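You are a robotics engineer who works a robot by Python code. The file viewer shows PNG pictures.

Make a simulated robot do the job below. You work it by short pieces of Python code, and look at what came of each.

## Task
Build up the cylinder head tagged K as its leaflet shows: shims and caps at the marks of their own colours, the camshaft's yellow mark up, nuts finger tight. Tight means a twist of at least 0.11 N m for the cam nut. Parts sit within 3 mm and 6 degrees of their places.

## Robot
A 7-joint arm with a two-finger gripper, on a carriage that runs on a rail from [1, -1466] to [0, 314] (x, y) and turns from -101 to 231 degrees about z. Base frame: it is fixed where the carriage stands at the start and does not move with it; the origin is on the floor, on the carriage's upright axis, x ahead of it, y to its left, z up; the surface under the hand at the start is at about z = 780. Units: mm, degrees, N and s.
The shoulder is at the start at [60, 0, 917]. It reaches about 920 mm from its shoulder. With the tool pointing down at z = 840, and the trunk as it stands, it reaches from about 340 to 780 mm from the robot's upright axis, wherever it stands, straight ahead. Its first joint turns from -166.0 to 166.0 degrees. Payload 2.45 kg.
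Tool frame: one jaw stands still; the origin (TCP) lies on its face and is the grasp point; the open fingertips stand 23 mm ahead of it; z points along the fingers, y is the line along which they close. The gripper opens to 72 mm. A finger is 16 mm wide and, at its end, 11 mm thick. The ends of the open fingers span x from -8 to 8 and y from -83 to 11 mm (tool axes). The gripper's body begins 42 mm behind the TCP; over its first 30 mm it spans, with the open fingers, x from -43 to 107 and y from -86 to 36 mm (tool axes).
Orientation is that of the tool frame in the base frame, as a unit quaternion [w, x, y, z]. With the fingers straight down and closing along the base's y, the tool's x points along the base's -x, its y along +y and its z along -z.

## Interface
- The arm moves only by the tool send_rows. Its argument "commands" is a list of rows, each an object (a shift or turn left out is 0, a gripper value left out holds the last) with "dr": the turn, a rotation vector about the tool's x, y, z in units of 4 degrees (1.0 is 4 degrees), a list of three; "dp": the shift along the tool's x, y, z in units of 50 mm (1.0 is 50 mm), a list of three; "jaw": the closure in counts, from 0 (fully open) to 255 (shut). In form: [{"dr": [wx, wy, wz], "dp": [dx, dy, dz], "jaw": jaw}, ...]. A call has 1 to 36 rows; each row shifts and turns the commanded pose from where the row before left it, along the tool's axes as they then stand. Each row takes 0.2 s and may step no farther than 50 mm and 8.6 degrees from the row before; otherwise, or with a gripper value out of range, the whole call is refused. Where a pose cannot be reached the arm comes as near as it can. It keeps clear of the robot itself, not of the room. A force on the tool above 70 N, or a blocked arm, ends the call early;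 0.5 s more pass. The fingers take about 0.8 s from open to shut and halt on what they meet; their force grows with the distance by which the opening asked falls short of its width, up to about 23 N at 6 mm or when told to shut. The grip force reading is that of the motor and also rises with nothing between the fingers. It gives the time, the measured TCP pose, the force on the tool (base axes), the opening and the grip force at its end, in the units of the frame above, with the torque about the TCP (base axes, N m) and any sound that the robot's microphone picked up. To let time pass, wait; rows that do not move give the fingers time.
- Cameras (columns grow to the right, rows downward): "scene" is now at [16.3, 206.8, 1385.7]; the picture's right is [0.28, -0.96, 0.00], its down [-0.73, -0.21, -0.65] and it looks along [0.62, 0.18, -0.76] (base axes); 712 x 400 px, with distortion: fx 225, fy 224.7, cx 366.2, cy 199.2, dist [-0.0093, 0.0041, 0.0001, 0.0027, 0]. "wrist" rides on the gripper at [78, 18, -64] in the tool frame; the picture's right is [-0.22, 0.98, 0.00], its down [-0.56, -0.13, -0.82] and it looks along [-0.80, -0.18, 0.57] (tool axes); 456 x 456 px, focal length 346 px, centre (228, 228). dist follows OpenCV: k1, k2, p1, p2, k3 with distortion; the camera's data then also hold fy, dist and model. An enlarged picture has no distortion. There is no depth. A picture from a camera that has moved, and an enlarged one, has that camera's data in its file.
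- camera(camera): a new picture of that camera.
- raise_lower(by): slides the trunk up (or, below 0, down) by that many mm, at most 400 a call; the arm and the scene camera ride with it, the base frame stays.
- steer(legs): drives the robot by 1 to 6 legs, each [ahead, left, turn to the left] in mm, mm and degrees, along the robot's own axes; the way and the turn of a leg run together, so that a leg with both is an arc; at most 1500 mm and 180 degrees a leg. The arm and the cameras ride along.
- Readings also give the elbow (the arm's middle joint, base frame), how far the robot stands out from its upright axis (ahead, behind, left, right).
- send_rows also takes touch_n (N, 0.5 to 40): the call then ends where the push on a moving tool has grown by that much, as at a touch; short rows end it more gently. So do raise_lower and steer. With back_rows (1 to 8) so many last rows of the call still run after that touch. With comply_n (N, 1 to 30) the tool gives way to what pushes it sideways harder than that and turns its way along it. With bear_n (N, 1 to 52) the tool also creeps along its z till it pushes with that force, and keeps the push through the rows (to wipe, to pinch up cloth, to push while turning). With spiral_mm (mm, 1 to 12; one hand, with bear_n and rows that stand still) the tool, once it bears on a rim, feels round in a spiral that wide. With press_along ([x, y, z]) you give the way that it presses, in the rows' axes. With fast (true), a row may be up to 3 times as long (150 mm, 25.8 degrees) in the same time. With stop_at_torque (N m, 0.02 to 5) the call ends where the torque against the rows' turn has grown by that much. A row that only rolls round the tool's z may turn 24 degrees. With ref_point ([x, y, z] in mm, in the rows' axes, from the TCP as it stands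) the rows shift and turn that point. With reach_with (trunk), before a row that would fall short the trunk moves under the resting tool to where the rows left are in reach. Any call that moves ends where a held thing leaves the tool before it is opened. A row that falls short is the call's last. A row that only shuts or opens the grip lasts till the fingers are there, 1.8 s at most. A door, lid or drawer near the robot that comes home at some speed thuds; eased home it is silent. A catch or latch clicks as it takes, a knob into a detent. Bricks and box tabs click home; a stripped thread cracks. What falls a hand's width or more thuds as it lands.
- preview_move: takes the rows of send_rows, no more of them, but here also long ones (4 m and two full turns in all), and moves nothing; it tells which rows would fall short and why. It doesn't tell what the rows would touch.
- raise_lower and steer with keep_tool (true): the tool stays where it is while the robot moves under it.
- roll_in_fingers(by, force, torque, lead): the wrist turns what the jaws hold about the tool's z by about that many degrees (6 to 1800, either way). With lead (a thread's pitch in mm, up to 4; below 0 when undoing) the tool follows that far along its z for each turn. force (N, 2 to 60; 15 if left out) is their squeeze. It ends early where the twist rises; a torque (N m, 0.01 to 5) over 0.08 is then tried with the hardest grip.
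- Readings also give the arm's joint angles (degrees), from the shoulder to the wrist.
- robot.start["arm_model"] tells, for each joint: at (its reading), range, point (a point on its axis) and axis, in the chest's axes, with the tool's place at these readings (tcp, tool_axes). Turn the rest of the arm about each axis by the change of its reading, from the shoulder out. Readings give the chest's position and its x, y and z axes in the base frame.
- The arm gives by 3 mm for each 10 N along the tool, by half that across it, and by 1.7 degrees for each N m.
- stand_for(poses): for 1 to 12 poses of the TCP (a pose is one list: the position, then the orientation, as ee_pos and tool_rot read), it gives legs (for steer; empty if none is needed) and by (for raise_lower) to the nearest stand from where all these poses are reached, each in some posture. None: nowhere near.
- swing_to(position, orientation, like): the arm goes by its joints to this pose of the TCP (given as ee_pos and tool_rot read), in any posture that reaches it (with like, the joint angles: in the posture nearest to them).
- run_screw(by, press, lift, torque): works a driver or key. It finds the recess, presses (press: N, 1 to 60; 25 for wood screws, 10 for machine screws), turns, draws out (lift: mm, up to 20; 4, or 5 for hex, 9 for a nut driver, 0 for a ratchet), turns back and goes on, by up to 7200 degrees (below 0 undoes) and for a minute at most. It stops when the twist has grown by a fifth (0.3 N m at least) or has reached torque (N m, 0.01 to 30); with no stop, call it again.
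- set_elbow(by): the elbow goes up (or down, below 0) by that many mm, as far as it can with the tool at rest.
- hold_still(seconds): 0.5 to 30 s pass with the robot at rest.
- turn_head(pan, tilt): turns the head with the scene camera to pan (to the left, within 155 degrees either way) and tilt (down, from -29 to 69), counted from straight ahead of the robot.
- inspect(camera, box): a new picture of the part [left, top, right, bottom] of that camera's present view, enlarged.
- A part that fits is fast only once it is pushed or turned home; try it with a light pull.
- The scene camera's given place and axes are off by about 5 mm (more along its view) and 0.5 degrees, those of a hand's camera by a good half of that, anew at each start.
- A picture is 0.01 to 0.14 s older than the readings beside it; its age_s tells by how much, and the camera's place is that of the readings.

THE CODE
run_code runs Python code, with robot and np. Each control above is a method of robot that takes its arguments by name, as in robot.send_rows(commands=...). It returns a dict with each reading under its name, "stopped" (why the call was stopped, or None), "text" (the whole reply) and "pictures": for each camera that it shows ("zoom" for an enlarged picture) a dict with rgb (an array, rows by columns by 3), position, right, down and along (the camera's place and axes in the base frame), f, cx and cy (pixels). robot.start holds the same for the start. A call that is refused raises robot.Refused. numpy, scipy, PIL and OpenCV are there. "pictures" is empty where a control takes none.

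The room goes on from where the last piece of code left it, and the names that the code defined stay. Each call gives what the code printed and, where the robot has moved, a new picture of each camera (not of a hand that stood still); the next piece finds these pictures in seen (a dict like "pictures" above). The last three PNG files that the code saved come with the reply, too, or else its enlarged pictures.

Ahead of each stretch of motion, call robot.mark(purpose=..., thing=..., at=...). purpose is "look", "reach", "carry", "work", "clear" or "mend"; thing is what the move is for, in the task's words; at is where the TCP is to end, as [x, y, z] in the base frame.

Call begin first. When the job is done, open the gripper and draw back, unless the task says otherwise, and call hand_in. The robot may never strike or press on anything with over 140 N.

Request:
begin()

```text
The code runs in /workdir/runs/start0.
clock: 0.0
ee_pos: [485.5, 206.6, 1153.6]
tool_rot: [0.0, 0.0, 1.0, 0.0]
force: [0.1, 0.7, 0.4]
wrist_torque: [-0.04, 0.01, 0.01]
finger_gap: 72.1
grip_force: 0.0
joint angles: [-14.8, 16.4, 15.8, 73.9, -39.9, 109.9, -5.5]
elbow: [203.2, 49.2, 1295.0]
trunk travel left (down, up): [-400.0, 190.0]
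robot x, y, heading: [0.6, 3.0, -0.0]
stands out: [536.0, 228.0, 525.0, 1676.0]
chest position: [-0.6, 0.1, 917.5]
chest axes: [[1.0, 0.0, 0.0], [0.0, 1.0, 0.0], [0.0, 0.0, 1.0]]
head pan, tilt: [16.2, 49.8]
at 0 s; pictures: scene, wrist
```

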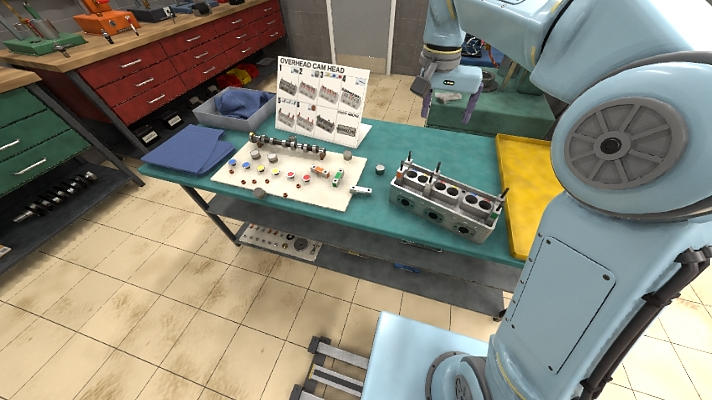

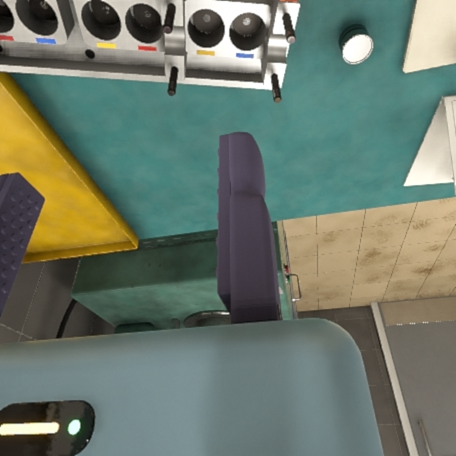

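```python
print(robot.start.keys())
print(robot.start['arm_model'])
r=robot.inspect(camera='scene', box=[270,50,380,150])
r=robot.inspect(camera='scene', box=[205,125,395,220])
r=robot.inspect(camera='scene', box=[380,145,520,250])
print({k:v for k,v in r['pictures']['zoom'].items() if k!='rgb'}, r['pictures']['zoom']['rgb'].shape)
```

```text
dict_keys(['stopped', 'text', 'clock', 'ee_pos', 'tool_rot', 'force', 'wrist_torque', 'finger_gap', 'grip_force', 'joint angles', 'elbow', 'trunk travel left (down, up)', 'robot x, y, heading', 'stands out', 'chest position', 'chest axes', 'head pan, tilt', 'pictures', 'arm_model'])
{'at': [-14.75, 16.44, 15.83, 73.86, -39.89, 109.87, -5.49], 'range': [[-164.0, 164.0], [-84.0, 118.0], [-147.0, 147.0], [2.0, 147.0], [-164.0, 164.0], [-164.0, 164.0], [-172.0, 172.0]], 'point': [[60.0, 0.0, -168.4], [60.0, 0.0, 0.0], [93.3, 8.8, 116.8], [202.6, 48.4, 378.9], [293.8, 97.5, 417.5], [484.8, 207.5, 418.7], [484.8, 207.5, 348.7]], 'axis': [[0.0, 0.0, -1.0], [-0.2546, 0.967, 0.0], [0.2737, 0.0721, 0.9591], [-0.498, 0.8637, 0.0772], [0.8665, 0.4991, 0.0051], [0.0836, 0.8621, -0.4998], [0.0002, 0.0004, -1.0]], 'slides': [False, False, False, False, False, False, False], 'tcp': [484.8, 207.6, 237.1], 'tool_axes': [[-1.0, 0.0008, -0.0002], [0.0008, 1.0, 0.0004], [0.0002, 0.0004, -1.0]]}
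{'position': array([  16.3,  206.8, 1385.7]), 'right': array([ 0.279 , -0.9603,  0.    ]), 'down': array([-0.7336, -0.2131, -0.6453]), 'along': array([ 0.6197,  0.18  , -0.7639]), 'f': 850.3, 'cx': 39.7, 'cy': 205.2, 'age_s': 0.017} (398, 712, 3)
at 0 s; pictures: 002_zoom.png, 003_zoom.png, 004_zoom.png
```

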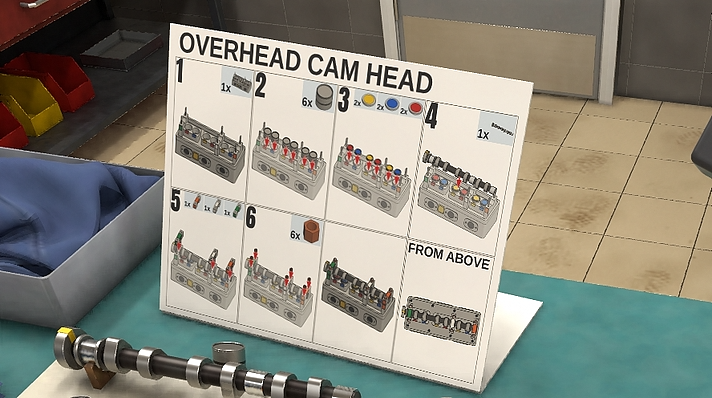

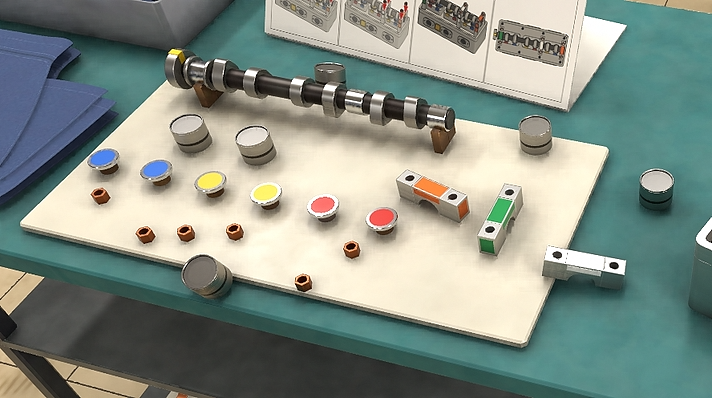

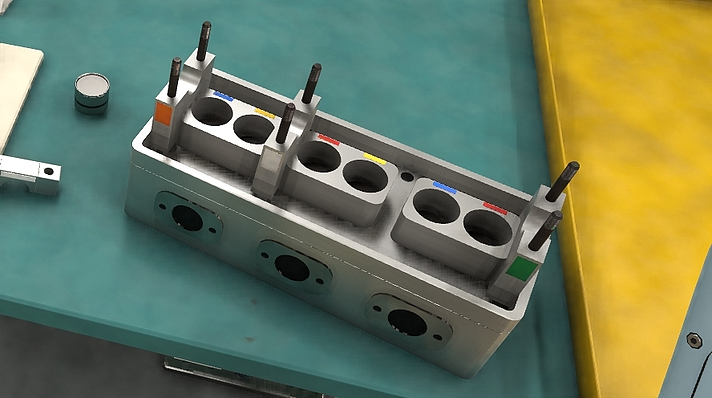

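```python
r=robot.inspect(camera='scene', box=[276,62,326,104])
r=robot.inspect(camera='scene', box=[318,68,368,114])
r=robot.inspect(camera='scene', box=[274,95,324,140])
```

```text
at 0 s; pictures: 005_zoom.png, 006_zoom.png, 007_zoom.png
```

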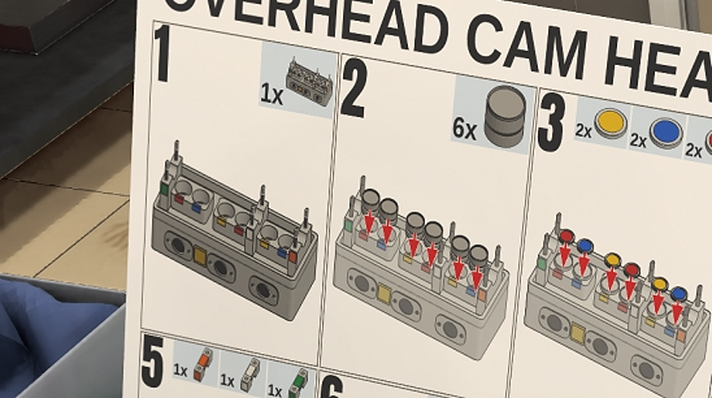

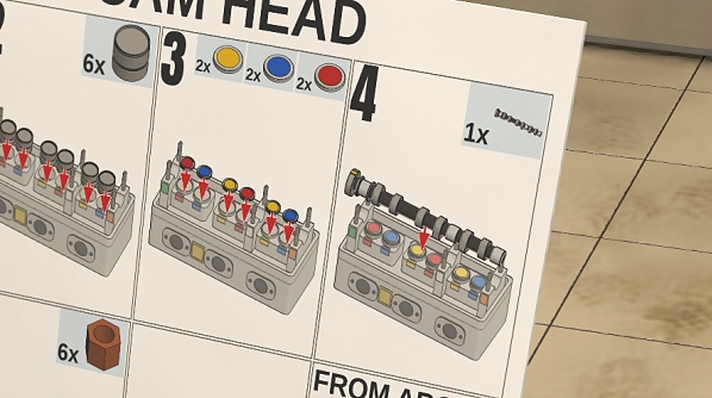

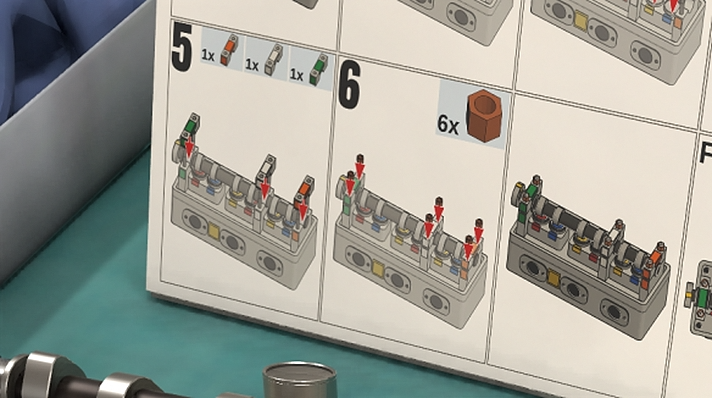

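```python
r=robot.inspect(camera='scene', box=[312,102,364,146])
r=robot.inspect(camera='scene', box=[420,60,600,270])
r=robot.inspect(camera='scene', box=[130,80,300,200])
```

```text
at 0 s; pictures: 008_zoom.png, 009_zoom.png, 010_zoom.png
```

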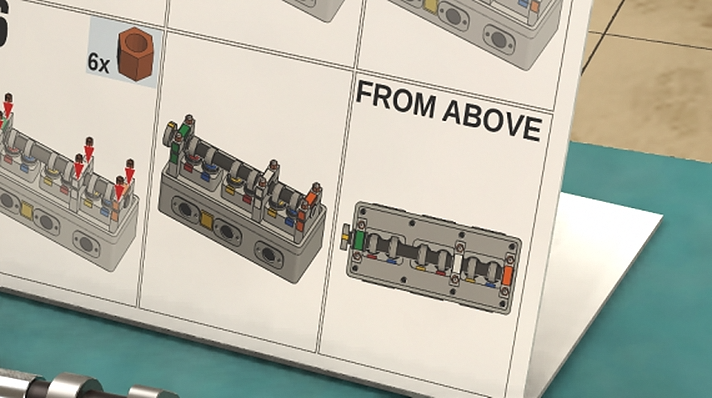

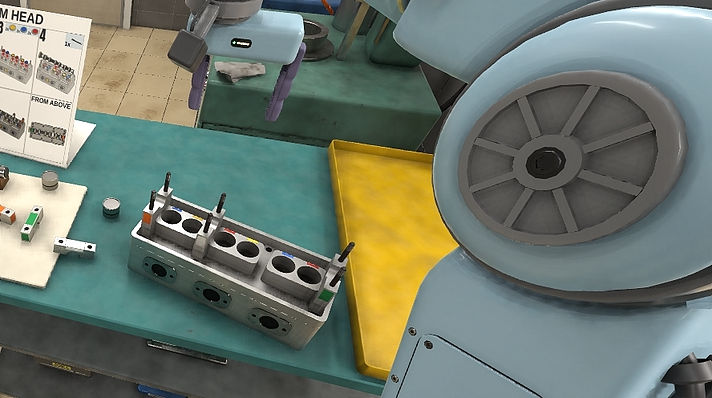

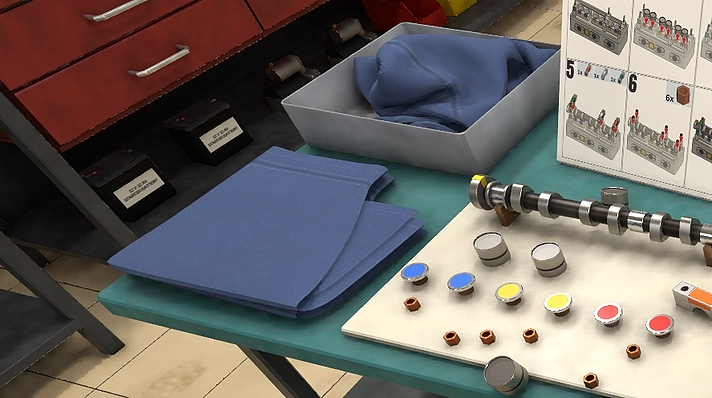

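```python
import os, cv2, json
from PIL import Image, ImageDraw
from scipy.spatial.transform import Rotation as Rot
print(os.listdir('.'))
np.set_printoptions(precision=2, suppress=True)
S0=robot.start['pictures']['scene']; W0=robot.start['pictures']['wrist']
print({k:v for k,v in S0.items() if k!='rgb'})
print({k:v for k,v in W0.items() if k!='rgb'})
def ray(p,u,v):
    if 'dist' in p and p['dist'] is not None:
        K=np.array([[p['f'],0,p['cx']],[0,p.get('fy',p['f']),p['cy']],[0,0,1.]])
        x,y=cv2.undistortPoints(np.array([[[u,v]]],float),K,np.array(p['dist'],float))[0,0]
    else:
        x=(u-p['cx'])/p['f']; y=(v-p['cy'])/p['f']
    d=np.array(p['along'])+x*np.array(p['right'])+y*np.array(p['down'])
    return np.array(p['position'],float), d/np.linalg.norm(d)
def onz(p,u,v,z):
    o,d=ray(p,u,v); return o+d*(z-o[2])/d[2]
def proj(p,X):
    X=np.atleast_2d(X)-np.array(p['position'])
    c=np.stack([X@np.array(p['right']),X@np.array(p['down']),X@np.array(p['along'])],1)
    if 'dist' in p and p['dist'] is not None:
        K=np.array([[p['f'],0,p['cx']],[0,p.get('fy',p['f']),p['cy']],[0,0,1.]])
        return cv2.projectPoints(c,np.zeros(3),np.zeros(3),K,np.array(p['dist'],float))[0][:,0]
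    return np.stack([p['cx']+p['f']*c[:,0]/c[:,2],p['cy']+p['f']*c[:,1]/c[:,2]],1)
for n,(u,v) in dict(tableFL=(138,170),tableF2=(400,238),matFL=(210,178),matFR=(345,211),matBR=(367,158),headFL=(389,200),headFR=(482,244),bucket=(380,172),leafL=(276,130),leafR=(358,148),tray=(508,255),trayB=(496,136)).items():
    print(n,onz(S0,u,v,780))
```

```text
['now.json', '.link', '.new', '.mark', '.shown', 'printed.txt', 'pics']
{'position': array([  16.3,  206.8, 1385.7]), 'right': array([ 0.28, -0.96,  0.  ]), 'down': array([-0.73, -0.21, -0.65]), 'along': array([ 0.62,  0.18, -0.76]), 'f': 225.0, 'cx': 366.2, 'cy': 199.2, 'fy': 224.7, 'dist': array([-0.01,  0.  ,  0.  ,  0.  ,  0.  ]), 'model': 'radial', 'age_s': 0.017}
{'position': array([ 406.9,  226.1, 1218.2]), 'right': array([0.22, 0.98, 0.  ]), 'down': array([ 0.56, -0.13,  0.82]), 'along': array([ 0.8 , -0.18, -0.57]), 'f': 345.6, 'cx': 228.0, 'cy': 228.0, 'age_s': 0.026}
tableFL [ 399.2  1273.13  780.  ]
tableF2 [386.48 206.21 780.  ]
matFL [442.17 959.67 780.  ]
matFR [437.54 403.71 780.  ]
matBR [724.91 409.24 780.  ]
headFL [526.46 271.63 780.  ]
headFR [434.92 -34.62 780.  ]
bucket [657.14 336.59 780.  ]
leafL [804.28 886.54 780.  ]
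leafR [779.15 465.83 780.  ]
tray [ 418.12 -105.78  780.  ]
trayB [1042.58 -118.76  780.  ]
at 0 s; pictures: none, as the robot has not moved
```

```python
robot.mark(purpose='look', thing='cylinder head tagged K', at=[485.5,206.6,1153.6])
r=robot.turn_head(pan=-45, tilt=35)
print(r['text'])
```

```text
clock: 1.7
ee_pos: [485.5, 206.7, 1153.6]
tool_rot: [0.0, 0.0, 1.0, 0.0]
force: [-0.2, 0.3, 0.1]
wrist_torque: [0.02, 0.01, 0.0]
finger_gap: 72.1
grip_force: 0.1
joint angles: [-14.8, 16.4, 15.8, 73.9, -39.9, 109.9, -5.5]
elbow: [203.2, 49.2, 1295.0]
trunk travel left (down, up): [-400.0, 190.0]
robot x, y, heading: [0.6, 3.0, -0.0]
stands out: [536.0, 228.0, 525.0, 1676.0]
chest position: [-0.6, 0.1, 917.5]
chest axes: [[1.0, 0.0, 0.0], [0.0, 1.0, 0.0], [0.0, 0.0, 1.0]]
head pan, tilt: [-45.1, 34.9]
at 2 s; pictures: scene, wrist
```

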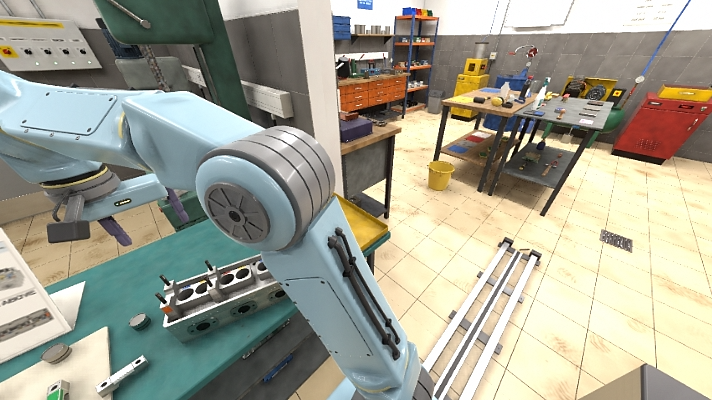

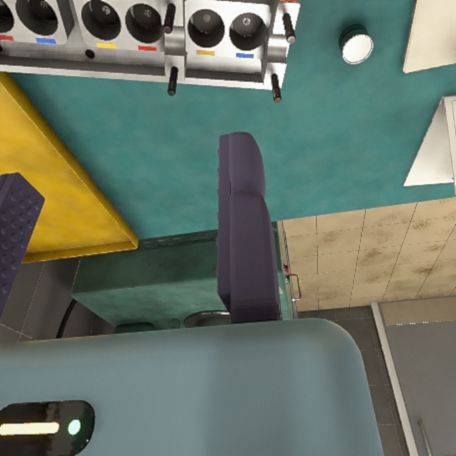

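```python
print(sorted(os.listdir('pics')))
print({k:v for k,v in seen['scene'].items() if k!='rgb'})
im=Image.open('pics/003_zoom.png'); print(im.info)
```

```text
['000_scene.json', '000_scene.png', '000_wrist.json', '000_wrist.png', '001_scene.json', '001_scene.png', '001_wrist.json', '001_wrist.png', '002_zoom.json', '002_zoom.png', '003_zoom.json', '003_zoom.png', '004_zoom.json', '004_zoom.png', '005_zoom.json', '005_zoom.png', '006_zoom.json', '006_zoom.png', '007_zoom.json', '007_zoom.png', '008_zoom.json', '008_zoom.png', '009_zoom.json', '009_zoom.png', '010_zoom.json', '010_zoom.png', '012_scene.json', '012_scene.png', '012_wrist.json', '012_wrist.png']
{'position': array([   4.3,  120.2, 1408. ]), 'right': array([-0.71, -0.71,  0.  ]), 'down': array([-0.4 ,  0.41, -0.82]), 'along': array([ 0.58, -0.58, -0.57]), 'f': 225.0, 'cx': 366.2, 'cy': 199.2, 'fy': 224.7, 'dist': array([-0.01,  0.  ,  0.  ,  0.  ,  0.  ]), 'model': 'radial', 'age_s': 0.026}
{}
at 2 s; pictures: none, as the robot has not moved
```

```python
def load(name):
    d=json.load(open(f'pics/{name}.json'))
    p={k:(np.array(v) if isinstance(v,list) else v) for k,v in d.items()}
    p['rgb']=np.array(Image.open(f'pics/{name}.png').convert('RGB'))
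    return p
Z3=load('003_zoom'); Z4=load('004_zoom')
print({k:v for k,v in Z3.items() if k!='rgb'})
pts=dict(b1=(188,123,808),b2=(253,135,808),b3=(329,67,808),b4=(535,124,808),b5=(657,181,804),b6=(203,271,806),
 sB1=(103,157,797),sB2=(156,168,797),sY1=(210,180,797),sY2=(266,192,797),sR1=(323,205,797),sR2=(382,217,797),
 n1=(100,192,794),n2=(145,231,794),n3=(186,230,794),n4=(235,228,794),n5=(303,279,794),n6=(352,246,794),
 capO=(431,187,802),capG=(501,211,802),capW=(585,260,800),camL=(178,66,820),camR=(450,120,820))
for n,(u,v,z) in pts.items():
    X=onz(Z3,u,v,z); print(n,X, 'r from (0,314):',round(np.hypot(X[0],X[1]-314)))
for n,(u,v) in dict(h1=(212,111),h2=(253,130),h3=(319,156),h4=(365,176),h5=(436,206),h6=(488,228)).items():
    print(n,onz(Z4,u,v,860), onz(W0,*{'h1':(248,30),'h2':(206,27),'h3':(143,22),'h4':(101,19),'h5':(39,14),'h6':(0,10)}[n],860))
def tri(obs):
    A=np.zeros((3,3));b=np.zeros(3);L=[]
    for p,u,v in obs:
        o,d=ray(p,u,v); M=np.eye(3)-np.outer(d,d); A+=M;b+=M@o;L.append((o,M))
    X=np.linalg.solve(A,b); return X,[round(float(np.linalg.norm(M@(X-o))),1) for o,M in L]
print(tri([(Z4,212,111),(W0,248,30)]))
print(tri([(Z4,319,156),(W0,143,22)]))
print(tri([(Z4,436,206),(W0,39,14)]))
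print('bucket',tri([(Z4,92,84),(W0,357,48)]))
print('mat corner',tri([(Z3,608,150),(W0,405,71)]))
print('stud',tri([(Z4,207,25),(W0,277,99)]))
```

```text
{'position': array([  16.3,  206.8, 1385.7]), 'right': array([ 0.28, -0.96,  0.  ]), 'down': array([-0.73, -0.21, -0.65]), 'along': array([ 0.62,  0.18, -0.76]), 'f': 835.9, 'cx': 605.1, 'cy': 298.9, 'age_s': 0.017}
b1 [600.21 854.32 808.  ] r from (0,314): 808
b2 [601.84 774.45 808.  ] r from (0,314): 758
b3 [738.39 756.28 808.  ] r from (0,314): 861
b4 [705.08 487.09 808.  ] r from (0,314): 726
b5 [656.45 336.85 804.  ] r from (0,314): 657
b6 [414.53 713.64 806.  ] r from (0,314): 576
sB1 [535.09 920.23 797.  ] r from (0,314): 809
sB2 [535.58 854.52 797.  ] r from (0,314): 761
sY1 [534.98 788.58 797.  ] r from (0,314): 715
sY2 [534.98 722.44 797.  ] r from (0,314): 673
sR1 [533.94 656.38 797.  ] r from (0,314): 634
sR2 [534.79 590.92 797.  ] r from (0,314): 602
n1 [489.51 890.68 794.  ] r from (0,314): 756
n2 [453.51 810.48 794.  ] r from (0,314): 672
n3 [466.11 772.13 794.  ] r from (0,314): 654
n4 [482.2  726.82 794.  ] r from (0,314): 635
n5 [440.26 627.44 794.  ] r from (0,314): 540
n6 [492.28 603.08 794.  ] r from (0,314): 571
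capO [584.73 558.77 802.  ] r from (0,314): 634
capG [571.53 476.83 802.  ] r from (0,314): 594
capW [532.77 376.8  800.  ] r from (0,314): 536
camL [676.37 913.83 820.  ] r from (0,314): 904
camR [671.62 571.82 820.  ] r from (0,314): 719
h1 [591.42 213.65 860.  ] [575.9  208.87 860.  ]
h2 [577.5  175.53 860.  ] [564.06 168.89 860.  ]
h3 [561.7  117.73 860.  ] [546.16 110.12 860.  ]
h4 [549.01  79.18 860.  ] [534.73  71.51 860.  ]
h5 [531.37  22.67 860.  ] [517.68  15.78 860.  ]
h6 [519.07 -16.62 860.  ] [506.5  -18.08 860.  ]
(array([563.49, 211.72, 885.83]), [1.6, 1.6])
(array([535.19, 120.53, 886.58]), [1.8, 1.8])
(array([510.53,  29.57, 881.94]), [0.8, 0.8])
bucket (array([646.51, 331.75, 813.36]), [3.8, 3.8])
mat corner (array([708.64, 402.14, 786.09]), [2.9, 2.9])
stud (array([600.02, 230.23, 944.9 ]), [2.0, 2.0])
at 2 s; pictures: none, as the robot has not moved
```

```python
LOG={}
def zoom(cam,box,name=None):
    r=robot.inspect(camera=cam, box=[int(round(b)) for b in box]); p=r['pictures']['zoom']
    if name: LOG[name]=p
    return p
a=zoom('wrist',[150,0,310,110],'w0a')
b=zoom('wrist',[0,0,160,110],'w0b')
c=zoom('wrist',[300,0,440,110],'w0c')
for p in (a,b,c): print({k:v for k,v in p.items() if k!='rgb'},p['rgb'].shape)
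r=robot.camera(camera='wrist'); print(r.keys()); print(r['text'])
```

```text
{'position': array([ 406.9,  226.1, 1218.2]), 'right': array([0.22, 0.98, 0.  ]), 'down': array([ 0.56, -0.12,  0.82]), 'along': array([ 0.8 , -0.18, -0.57]), 'f': 985.1, 'cx': 222.3, 'cy': 649.8, 'age_s': 0.036} (456, 456, 3)
{'position': array([ 406.9,  226.1, 1218.2]), 'right': array([0.22, 0.98, 0.  ]), 'down': array([ 0.56, -0.12,  0.82]), 'along': array([ 0.8 , -0.18, -0.57]), 'f': 985.1, 'cx': 649.8, 'cy': 649.8, 'age_s': 0.036} (456, 456, 3)
{'position': array([ 406.9,  226.1, 1218.2]), 'right': array([0.22, 0.98, 0.  ]), 'down': array([ 0.56, -0.12,  0.82]), 'along': array([ 0.8 , -0.18, -0.57]), 'f': 1125.8, 'cx': -234.5, 'cy': 742.6, 'age_s': 0.036} (456, 456, 3)
dict_keys(['stopped', 'text', 'taken', 'pictures'])
taken
at 2 s; pictures: 013_zoom.png, 014_zoom.png, 015_zoom.png
```

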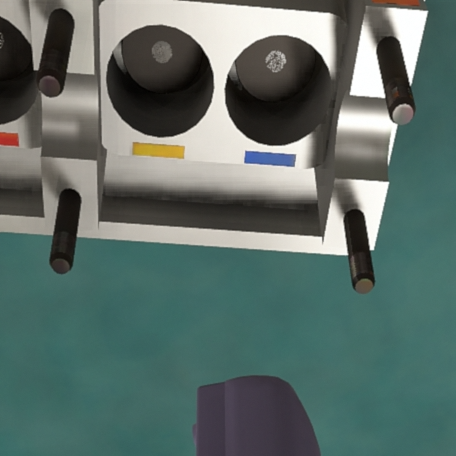

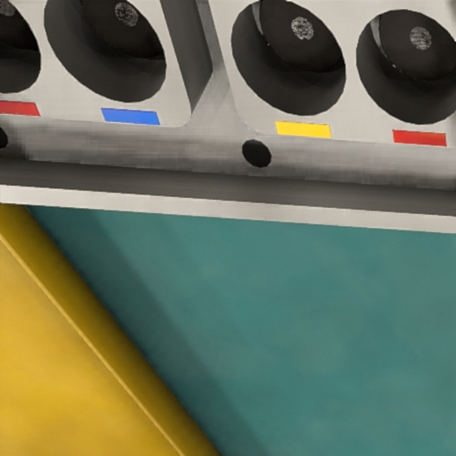

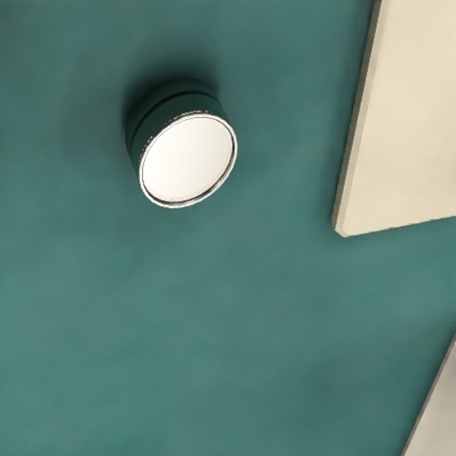

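```python
import time, pickle
def mosaic(cam,box,name=None,k=6):
    """undistorted high-res picture of box (in the camera's plain pixels)"""
    l,t,r_,b_=box
    W,H=(456,456) if cam=='wrist' else (712,400)
    tw,th=int(W/k),int(H/k)
    ov=2 if cam=='wrist' else 4
    xs=list(range(l,max(r_-tw,l)+1,tw-ov)); ys=list(range(t,max(b_-th,t)+1,th-ov))
    if xs[-1]+tw<r_: xs.append(r_-tw)
    if ys[-1]+th<b_: ys.append(b_-th)
    tiles=[zoom(cam,[min(x,W-tw),min(y,H-th),min(x,W-tw)+tw,min(y,H-th)+th]) for y in ys for x in xs]
    f=float(np.median([p['f'] for p in tiles]))
    x0=min(-p['cx']/p['f'] for p in tiles)*f; y0=min(-p['cy']/p['f'] for p in tiles)*f
    x1=max((p['rgb'].shape[1]-p['cx'])/p['f'] for p in tiles)*f; y1=max((p['rgb'].shape[0]-p['cy'])/p['f'] for p in tiles)*f
    cx,cy=-round(x0),-round(y0); Wm,Hm=int(x1-x0)+1,int(y1-y0)+1
    acc=np.zeros((Hm,Wm,3),np.float32); wt=np.zeros((Hm,Wm),np.float32)
    for p in tiles:
        s=f/p['f']; M=np.array([[s,0,cx-s*p['cx']+0.5*(s-1)],[0,s,cy-s*p['cy']+0.5*(s-1)]])
        h,w=p['rgb'].shape[:2]
        m=np.minimum.outer(np.minimum(np.arange(h)+1,h-np.arange(h)),np.minimum(np.arange(w)+1,w-np.arange(w))).clip(0,10).astype(np.float32)
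        mw=cv2.warpAffine(m,M,(Wm,Hm)); acc+=cv2.warpAffine(p['rgb'].astype(np.float32),M,(Wm,Hm),borderMode=cv2.BORDER_REPLICATE)*mw[...,None]; wt+=mw
    out=dict(tiles[0]); out.update(rgb=(acc/np.maximum(wt,1e-6)[...,None]).astype(np.uint8),f=f,cx=float(cx),cy=float(cy),cam=cam)
    for kk in ('position','right','down','along'): out[kk]=np.mean([p[kk] for p in tiles],0)
    if name: LOG[name]=out
    return out
def save(p,fn,crop=None,scale=1,marks=None,grid=None):
    im=p['rgb'] if isinstance(p,dict) else p
    x0=y0=0
    if crop is not None:
        x0,y0,x1,y1=[int(c) for c in crop]; x0=max(x0,0);y0=max(y0,0); im=im[y0:y1,x0:x1]
    im=Image.fromarray(im)
    if scale!=1: im=im.resize((int(im.width*scale),int(im.height*scale)),Image.LANCZOS)
    d=ImageDraw.Draw(im)
    if marks is not None:
        for u,v in np.atleast_2d(marks):
            a,b=(u-x0)*scale,(v-y0)*scale; d.ellipse([a-1,b-1,a+1,b+1],fill=(255,0,255))
    if grid:
        for u in range(-(-x0//grid)*grid,x0+int(im.width/scale),grid): d.line([((u-x0)*scale,0),((u-x0)*scale,6)],fill=(255,255,0)); d.text(((u-x0)*scale+2,6),str(u),fill=(255,255,0))
        for v in range(-(-y0//grid)*grid,y0+int(im.height/scale),grid): d.line([(0,(v-y0)*scale),(6,(v-y0)*scale)],fill=(255,255,0)); d.text((8,(v-y0)*scale-5),str(v),fill=(255,255,0))
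    im.save(fn)
t0=time.time()
m=mosaic('wrist',[0,0,456,150],'W0m'); print(time.time()-t0,m['rgb'].shape,m['f'],m['cx'],m['cy'])
m['tcp']=np.array(robot.start['ee_pos'])
np.set_printoptions(precision=4)
print(m['right'],m['down'],m['along'],robot.start['tool_rot'],robot.start['ee_pos'])
np.set_printoptions(precision=2)
save(m,'a.png',scale=0.5)
AM=robot.start['arm_model']
def fk(q):
    R=np.eye(3);t=np.zeros(3);pts=[]
    for i in range(7):
        a=np.array(AM['axis'][i]);a/=np.linalg.norm(a);p=np.array(AM['point'][i])
        pts.append(R@p+t)
        Ri=Rot.from_rotvec(a*np.radians(q[i]-AM['at'][i])).as_matrix()
        t=R@(p-Ri@p)+t; R=R@Ri
    return R@np.array(AM['tcp'])+t, R@np.array(AM['tool_axes']).T, pts
for q in ([0,0,0,0,0,0,0],[0,90,0,2,0,0,0],[0,90,0,20,0,0,0]):
    print(fk(q))
```

```text
5.376201391220093 (901, 2737, 3) 2073.8 1368.0 1368.0
[0.2178 0.976  0.0003] [ 0.5594 -0.125   0.8194] [ 0.7998 -0.1783 -0.5732] [0.0, 0.0, 1.0, 0.0] [485.5, 206.6, 1153.6]
(array([ 60.09,  -0.03, 911.67]), array([[ 1., -0.,  0.],
       [ 0.,  1., -0.],
       [-0.,  0.,  1.]]), [array([  60. ,    0. , -168.4]), array([60.,  0., -0.]), array([ 59.98,   0.03, 121.77]), array([ 98.3 ,   0.05, 405.92]), array([ 60.11,   0.02, 509.65]), array([ 60.05,  -0.04, 730.07]), array([ 60.06,  -0.08, 800.07])])
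(array([972.69,  -0.02, -17.76]), array([[-0.03,  0.  ,  1.  ],
       [ 0.  ,  1.  , -0.  ],
       [-1.  ,  0.  , -0.03]]), [array([  60. ,    0. , -168.4]), array([60.,  0., -0.]), array([181.77,   0.03,   0.02]), array([465.92,   0.05, -38.3 ]), array([570.92,   0.02,  -3.76]), array([791.21,  -0.04, -11.39]), array([861.16,  -0.07, -13.84])])
(array([ 954.24,   -0.01, -175.37]), array([[-0.34,  0.  ,  0.94],
       [ 0.  ,  1.  , -0.  ],
       [-0.94,  0.  , -0.34]]), [array([  60. ,    0. , -168.4]), array([60.,  0., -0.]), array([181.77,   0.03,   0.02]), array([465.92,   0.05, -38.3 ]), array([576.46,   0.02, -37.89]), array([ 783.6 ,   -0.03, -113.22]), array([ 849.38,   -0.06, -137.17])])
at 2 s; pictures: a.png
```

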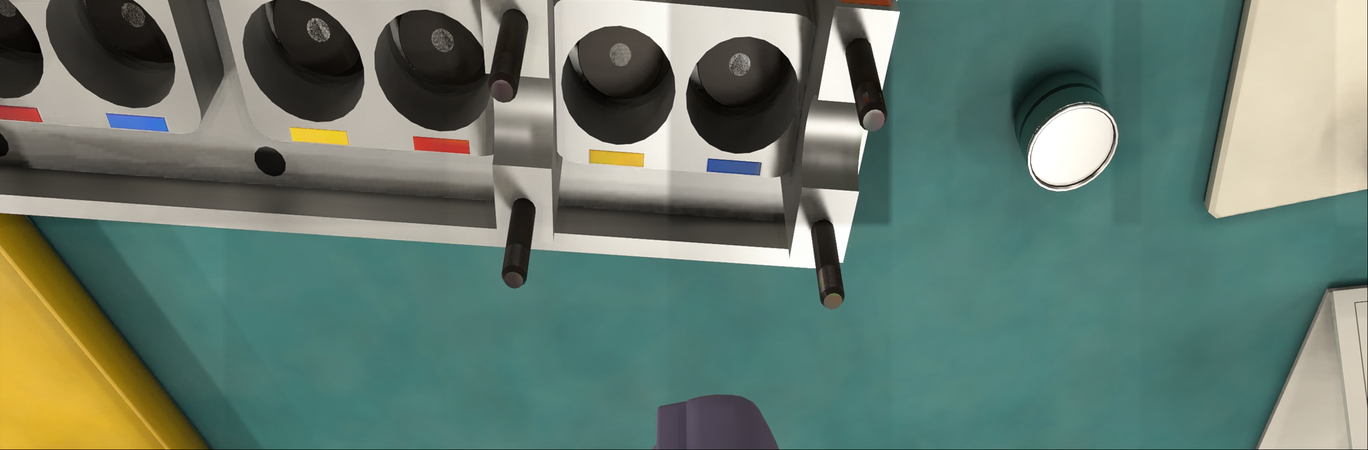

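```python
mf=mosaic('wrist',[0,110,300,340],'W0f')
ms=mosaic('scene',[0,230,300,400],'S1m')
def Rtool(psi,lean=0,roll=0):
    """psi: azimuth of tool -x; lean>0: fingers point toward psi; roll about tool x"""
    R0=Rot.from_euler('z',psi,degrees=True)*Rot.from_quat([0,1,0,0])
    return R0*Rot.from_euler('y',-lean,degrees=True)*Rot.from_euler('x',roll,degrees=True)
def q_of(R):
    x,y,z,w=R.as_quat(); return [float(w),float(x),float(y),float(z)]
def R_of(q): return Rot.from_quat([q[1],q[2],q[3],q[0]])
print(Rtool(0,10).as_matrix())
def pose(c,psi,lean,w,zt):
    R=Rtool(psi,lean); p=np.array([c[0],c[1],zt])+R.apply([0,w/2,-18]); return [float(v) for v in p]+q_of(R)
P=[pose((731,750),31,20,30,805),pose((594,848),42,8,30,805),pose((535,920),48,8,28,797),pose((563,211),74,0,30,892),pose((500,-10),74,0,30,892)]
for i in range(len(P)):
    print(robot.stand_for(poses=[P[i]])['text'])
print(robot.stand_for(poses=P)['text'])
save(ms,'a.png',scale=0.6); save(mf,'b.png',scale=0.5)
```

```text
[[-0.98  0.    0.17]
 [ 0.    1.    0.  ]
 [-0.17  0.   -0.98]]
legs: None
by: None
legs: None
by: None
legs: None
by: None
legs: []
by: 0.0
legs: []
by: 0.0
legs: None
by: None
at 2 s; pictures: scene, wrist, a.png, b.png
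```

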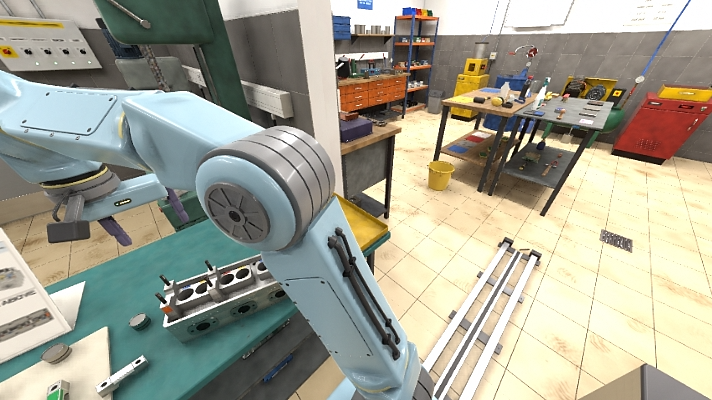

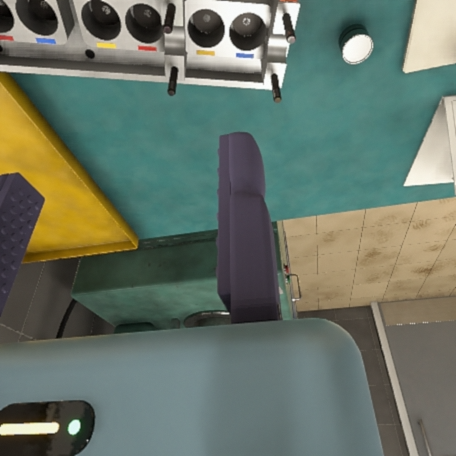

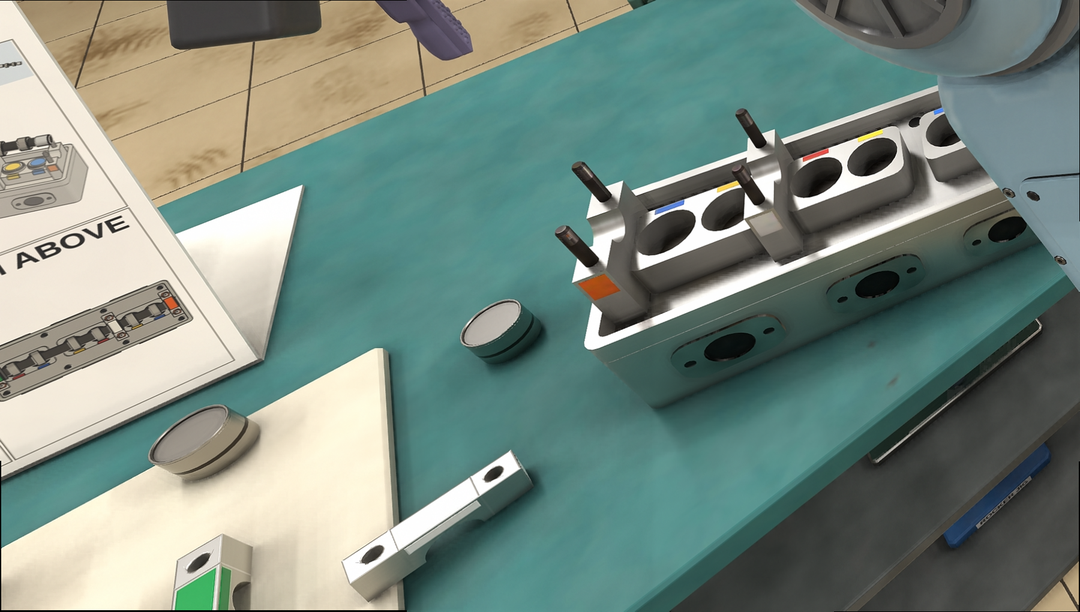

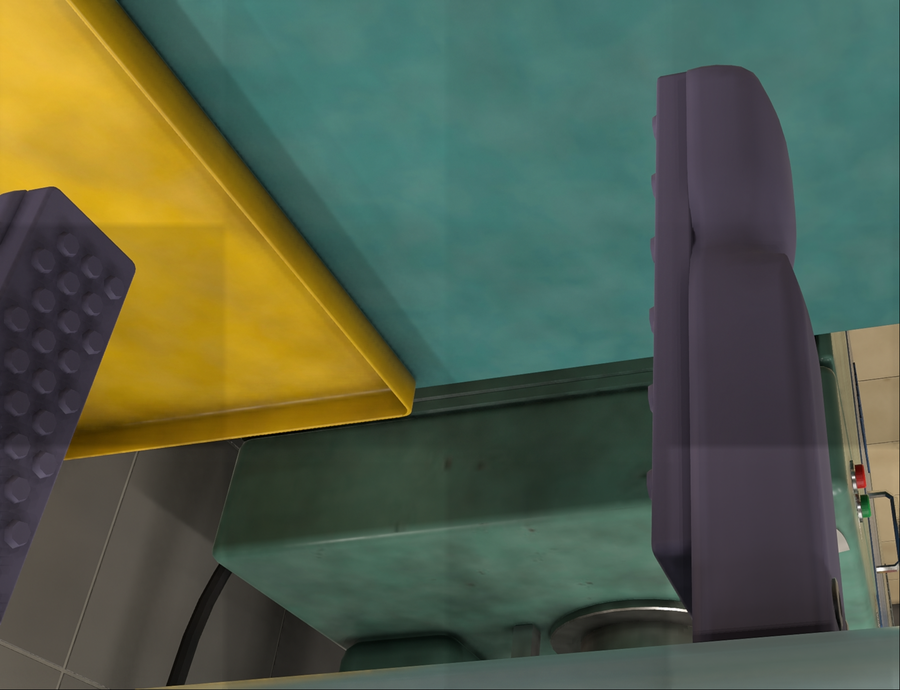

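```python
state=dict(robot.start)
def cur(): return np.array(state['ee_pos'],float), R_of(state['tool_rot'])
def rel_row(p0,R0,p1,R1,jaw=None):
    row={'dp':[float(v) for v in R0.inv().apply(np.array(p1)-p0)/50],'dr':[float(v) for v in np.degrees((R0.inv()*R1).as_rotvec())/4]}
    if jaw is not None: row['jaw']=int(jaw)
    return row
p0,R0=cur()
for rad,lean in [(770,0),(785,0),(800,5),(800,10),(800,15),(850,20),(850,25),(850,30)]:
    R=Rtool(0,lean); p=np.array([rad,3,805])+R.apply([0,15,-18])
    r=robot.preview_move(commands=[rel_row(p0,R0,p,R)])
    print(rad,lean,r['text'].replace('\n',' | '))
for lean in (15,25,35):
    print(lean,[robot.stand_for(poses=[pose(c,ps,lean,30,805)])['text'].replace('\n',' ') for c,ps in (((731,750),31),((594,848),42),((535,920),48))])
```

```text
770 0 every row is in reach
785 0 every row is in reach
800 5 every row is in reach
800 10 every row is in reach
800 15 every row is in reach
850 20 every row is in reach
850 25 every row is in reach
850 30 every row is in reach
15 ['legs: None by: None', 'legs: [[-0.2, 311.8, 0.0], [0.0, 0.0, 15.0]] by: 100.0', 'legs: None by: None']
25 ['legs: None by: None', 'legs: [[-0.2, 311.8, 0.0]] by: 0.0', 'legs: [[-0.2, 311.8, 0.0]] by: 0.0']
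35 ['legs: [[-0.2, 311.8, 0.0]] by: 0.0', 'legs: [[-0.2, 311.8, 0.0]] by: 0.0', 'legs: [[-0.2, 311.8, 0.0]] by: 0.0']
at 2 s; pictures: scene, wrist
```

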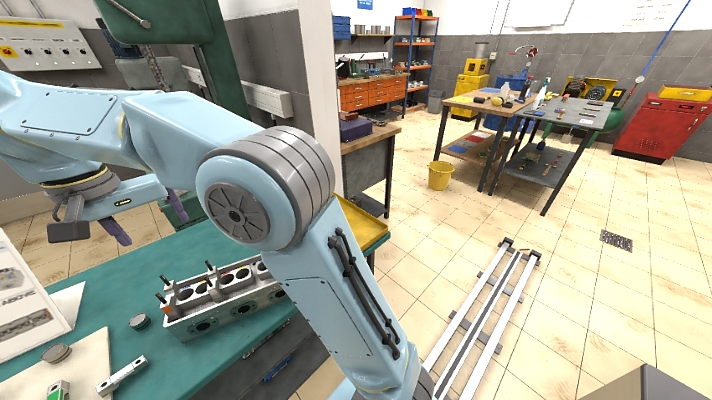

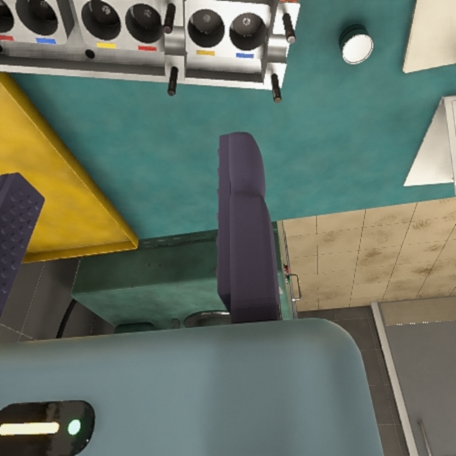

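```python
def upd(r,show=True):
    global state
    state=dict(r)
    if show:
        print('t',r['clock'],'tcp',r['ee_pos'],'q',r['tool_rot'],'F',r['force'],'T',r['wrist_torque'],'gap',r['finger_gap'],'grip',r['grip_force'],'stop',r['stopped'],'j',r['joint angles'])
        extra=[l for l in r['text'].split('\n') if l.split(':')[0] not in ('clock','ee_pos','tool_rot','force','wrist_torque','finger_gap','grip_force','joint angles','elbow','trunk travel left (down, up)','robot x, y, heading','stands out','chest position','chest axes','head pan, tilt')]
        if extra: print('   ',extra)
    return r
robot.mark(purpose='reach', thing='buckets on the mat', at=[317,735,1153.6])
r=upd(robot.steer(legs=[[-0.2,310,0],[0,0,30]]))
robot.mark(purpose='look', thing='parts on the mat and cylinder head', at=[float(v) for v in r['ee_pos']])
r=upd(robot.turn_head(pan=-28,tilt=46))
print(r['text'])
```

```text
t 5.4 tcp [314.7, 732.4, 1154.1] q [0.0, -0.26, 0.966, 0.0] F [-0.6, 0.2, -0.2] T [0.01, 0.03, -0.02] gap 72.1 grip 0.1 stop None j [-14.8, 16.4, 15.8, 73.9, -39.9, 109.9, -5.5]
t 6.6 tcp [314.5, 732.6, 1154.2] q [0.0, -0.26, 0.966, 0.0] F [0.7, -0.8, 0.4] T [0.02, 0.05, -0.02] gap 72.1 grip 0.0 stop None j [-14.8, 16.4, 15.8, 73.9, -39.9, 109.9, -5.5]
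clock: 6.6
ee_pos: [314.5, 732.6, 1154.2]
tool_rot: [0.0, -0.26, 0.966, 0.0]
force: [0.7, -0.8, 0.4]
wrist_torque: [0.02, 0.05, -0.02]
finger_gap: 72.1
grip_force: 0.0
joint angles: [-14.8, 16.4, 15.8, 73.9, -39.9, 109.9, -5.5]
elbow: [153.1, 453.6, 1294.5]
trunk travel left (down, up): [-400.0, 190.0]
robot x, y, heading: [-0.3, 314.0, 30.2]
stands out: [536.0, 1103.0, 268.0, 1776.0]
chest position: [-0.6, 309.2, 917.3]
chest axes: [[0.864, 0.5036, 0.0], [-0.5036, 0.864, 0.0], [0.0, 0.0, 1.0]]
head pan, tilt: [-28.0, 45.9]
at 7 s; pictures: scene, wrist
```

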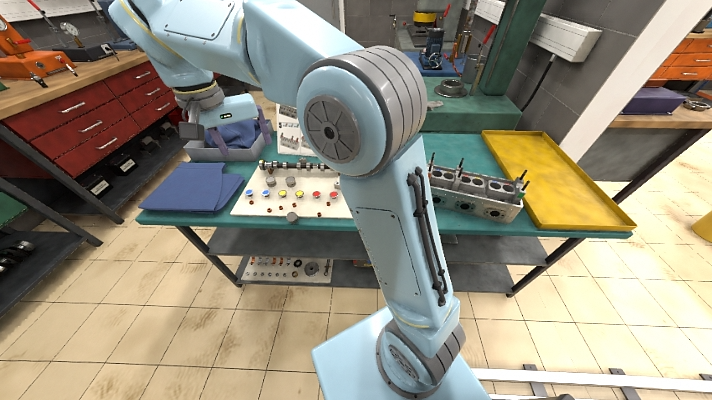

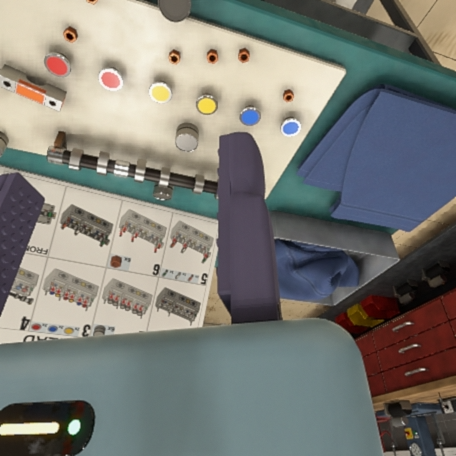

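```python
w=mosaic('wrist',[0,0,340,230],'W1m'); w['tcp']=np.array(state['ee_pos'])
s=mosaic('scene',[225,145,355,228],'S2mat')
h=mosaic('scene',[420,145,540,228],'S2head')
print(w['rgb'].shape,s['rgb'].shape,h['rgb'].shape, s['position'])
save(w,'a.png',scale=0.75,grid=100); save(s,'b.png',scale=1.6,grid=50); save(h,'c.png',scale=1.7,grid=50)
```

```text
(1381, 2041, 3) (501, 785, 3) (501, 725, 3) [ -62.   441.3 1391.3]
at 7 s; pictures: a.png, b.png, c.png
```

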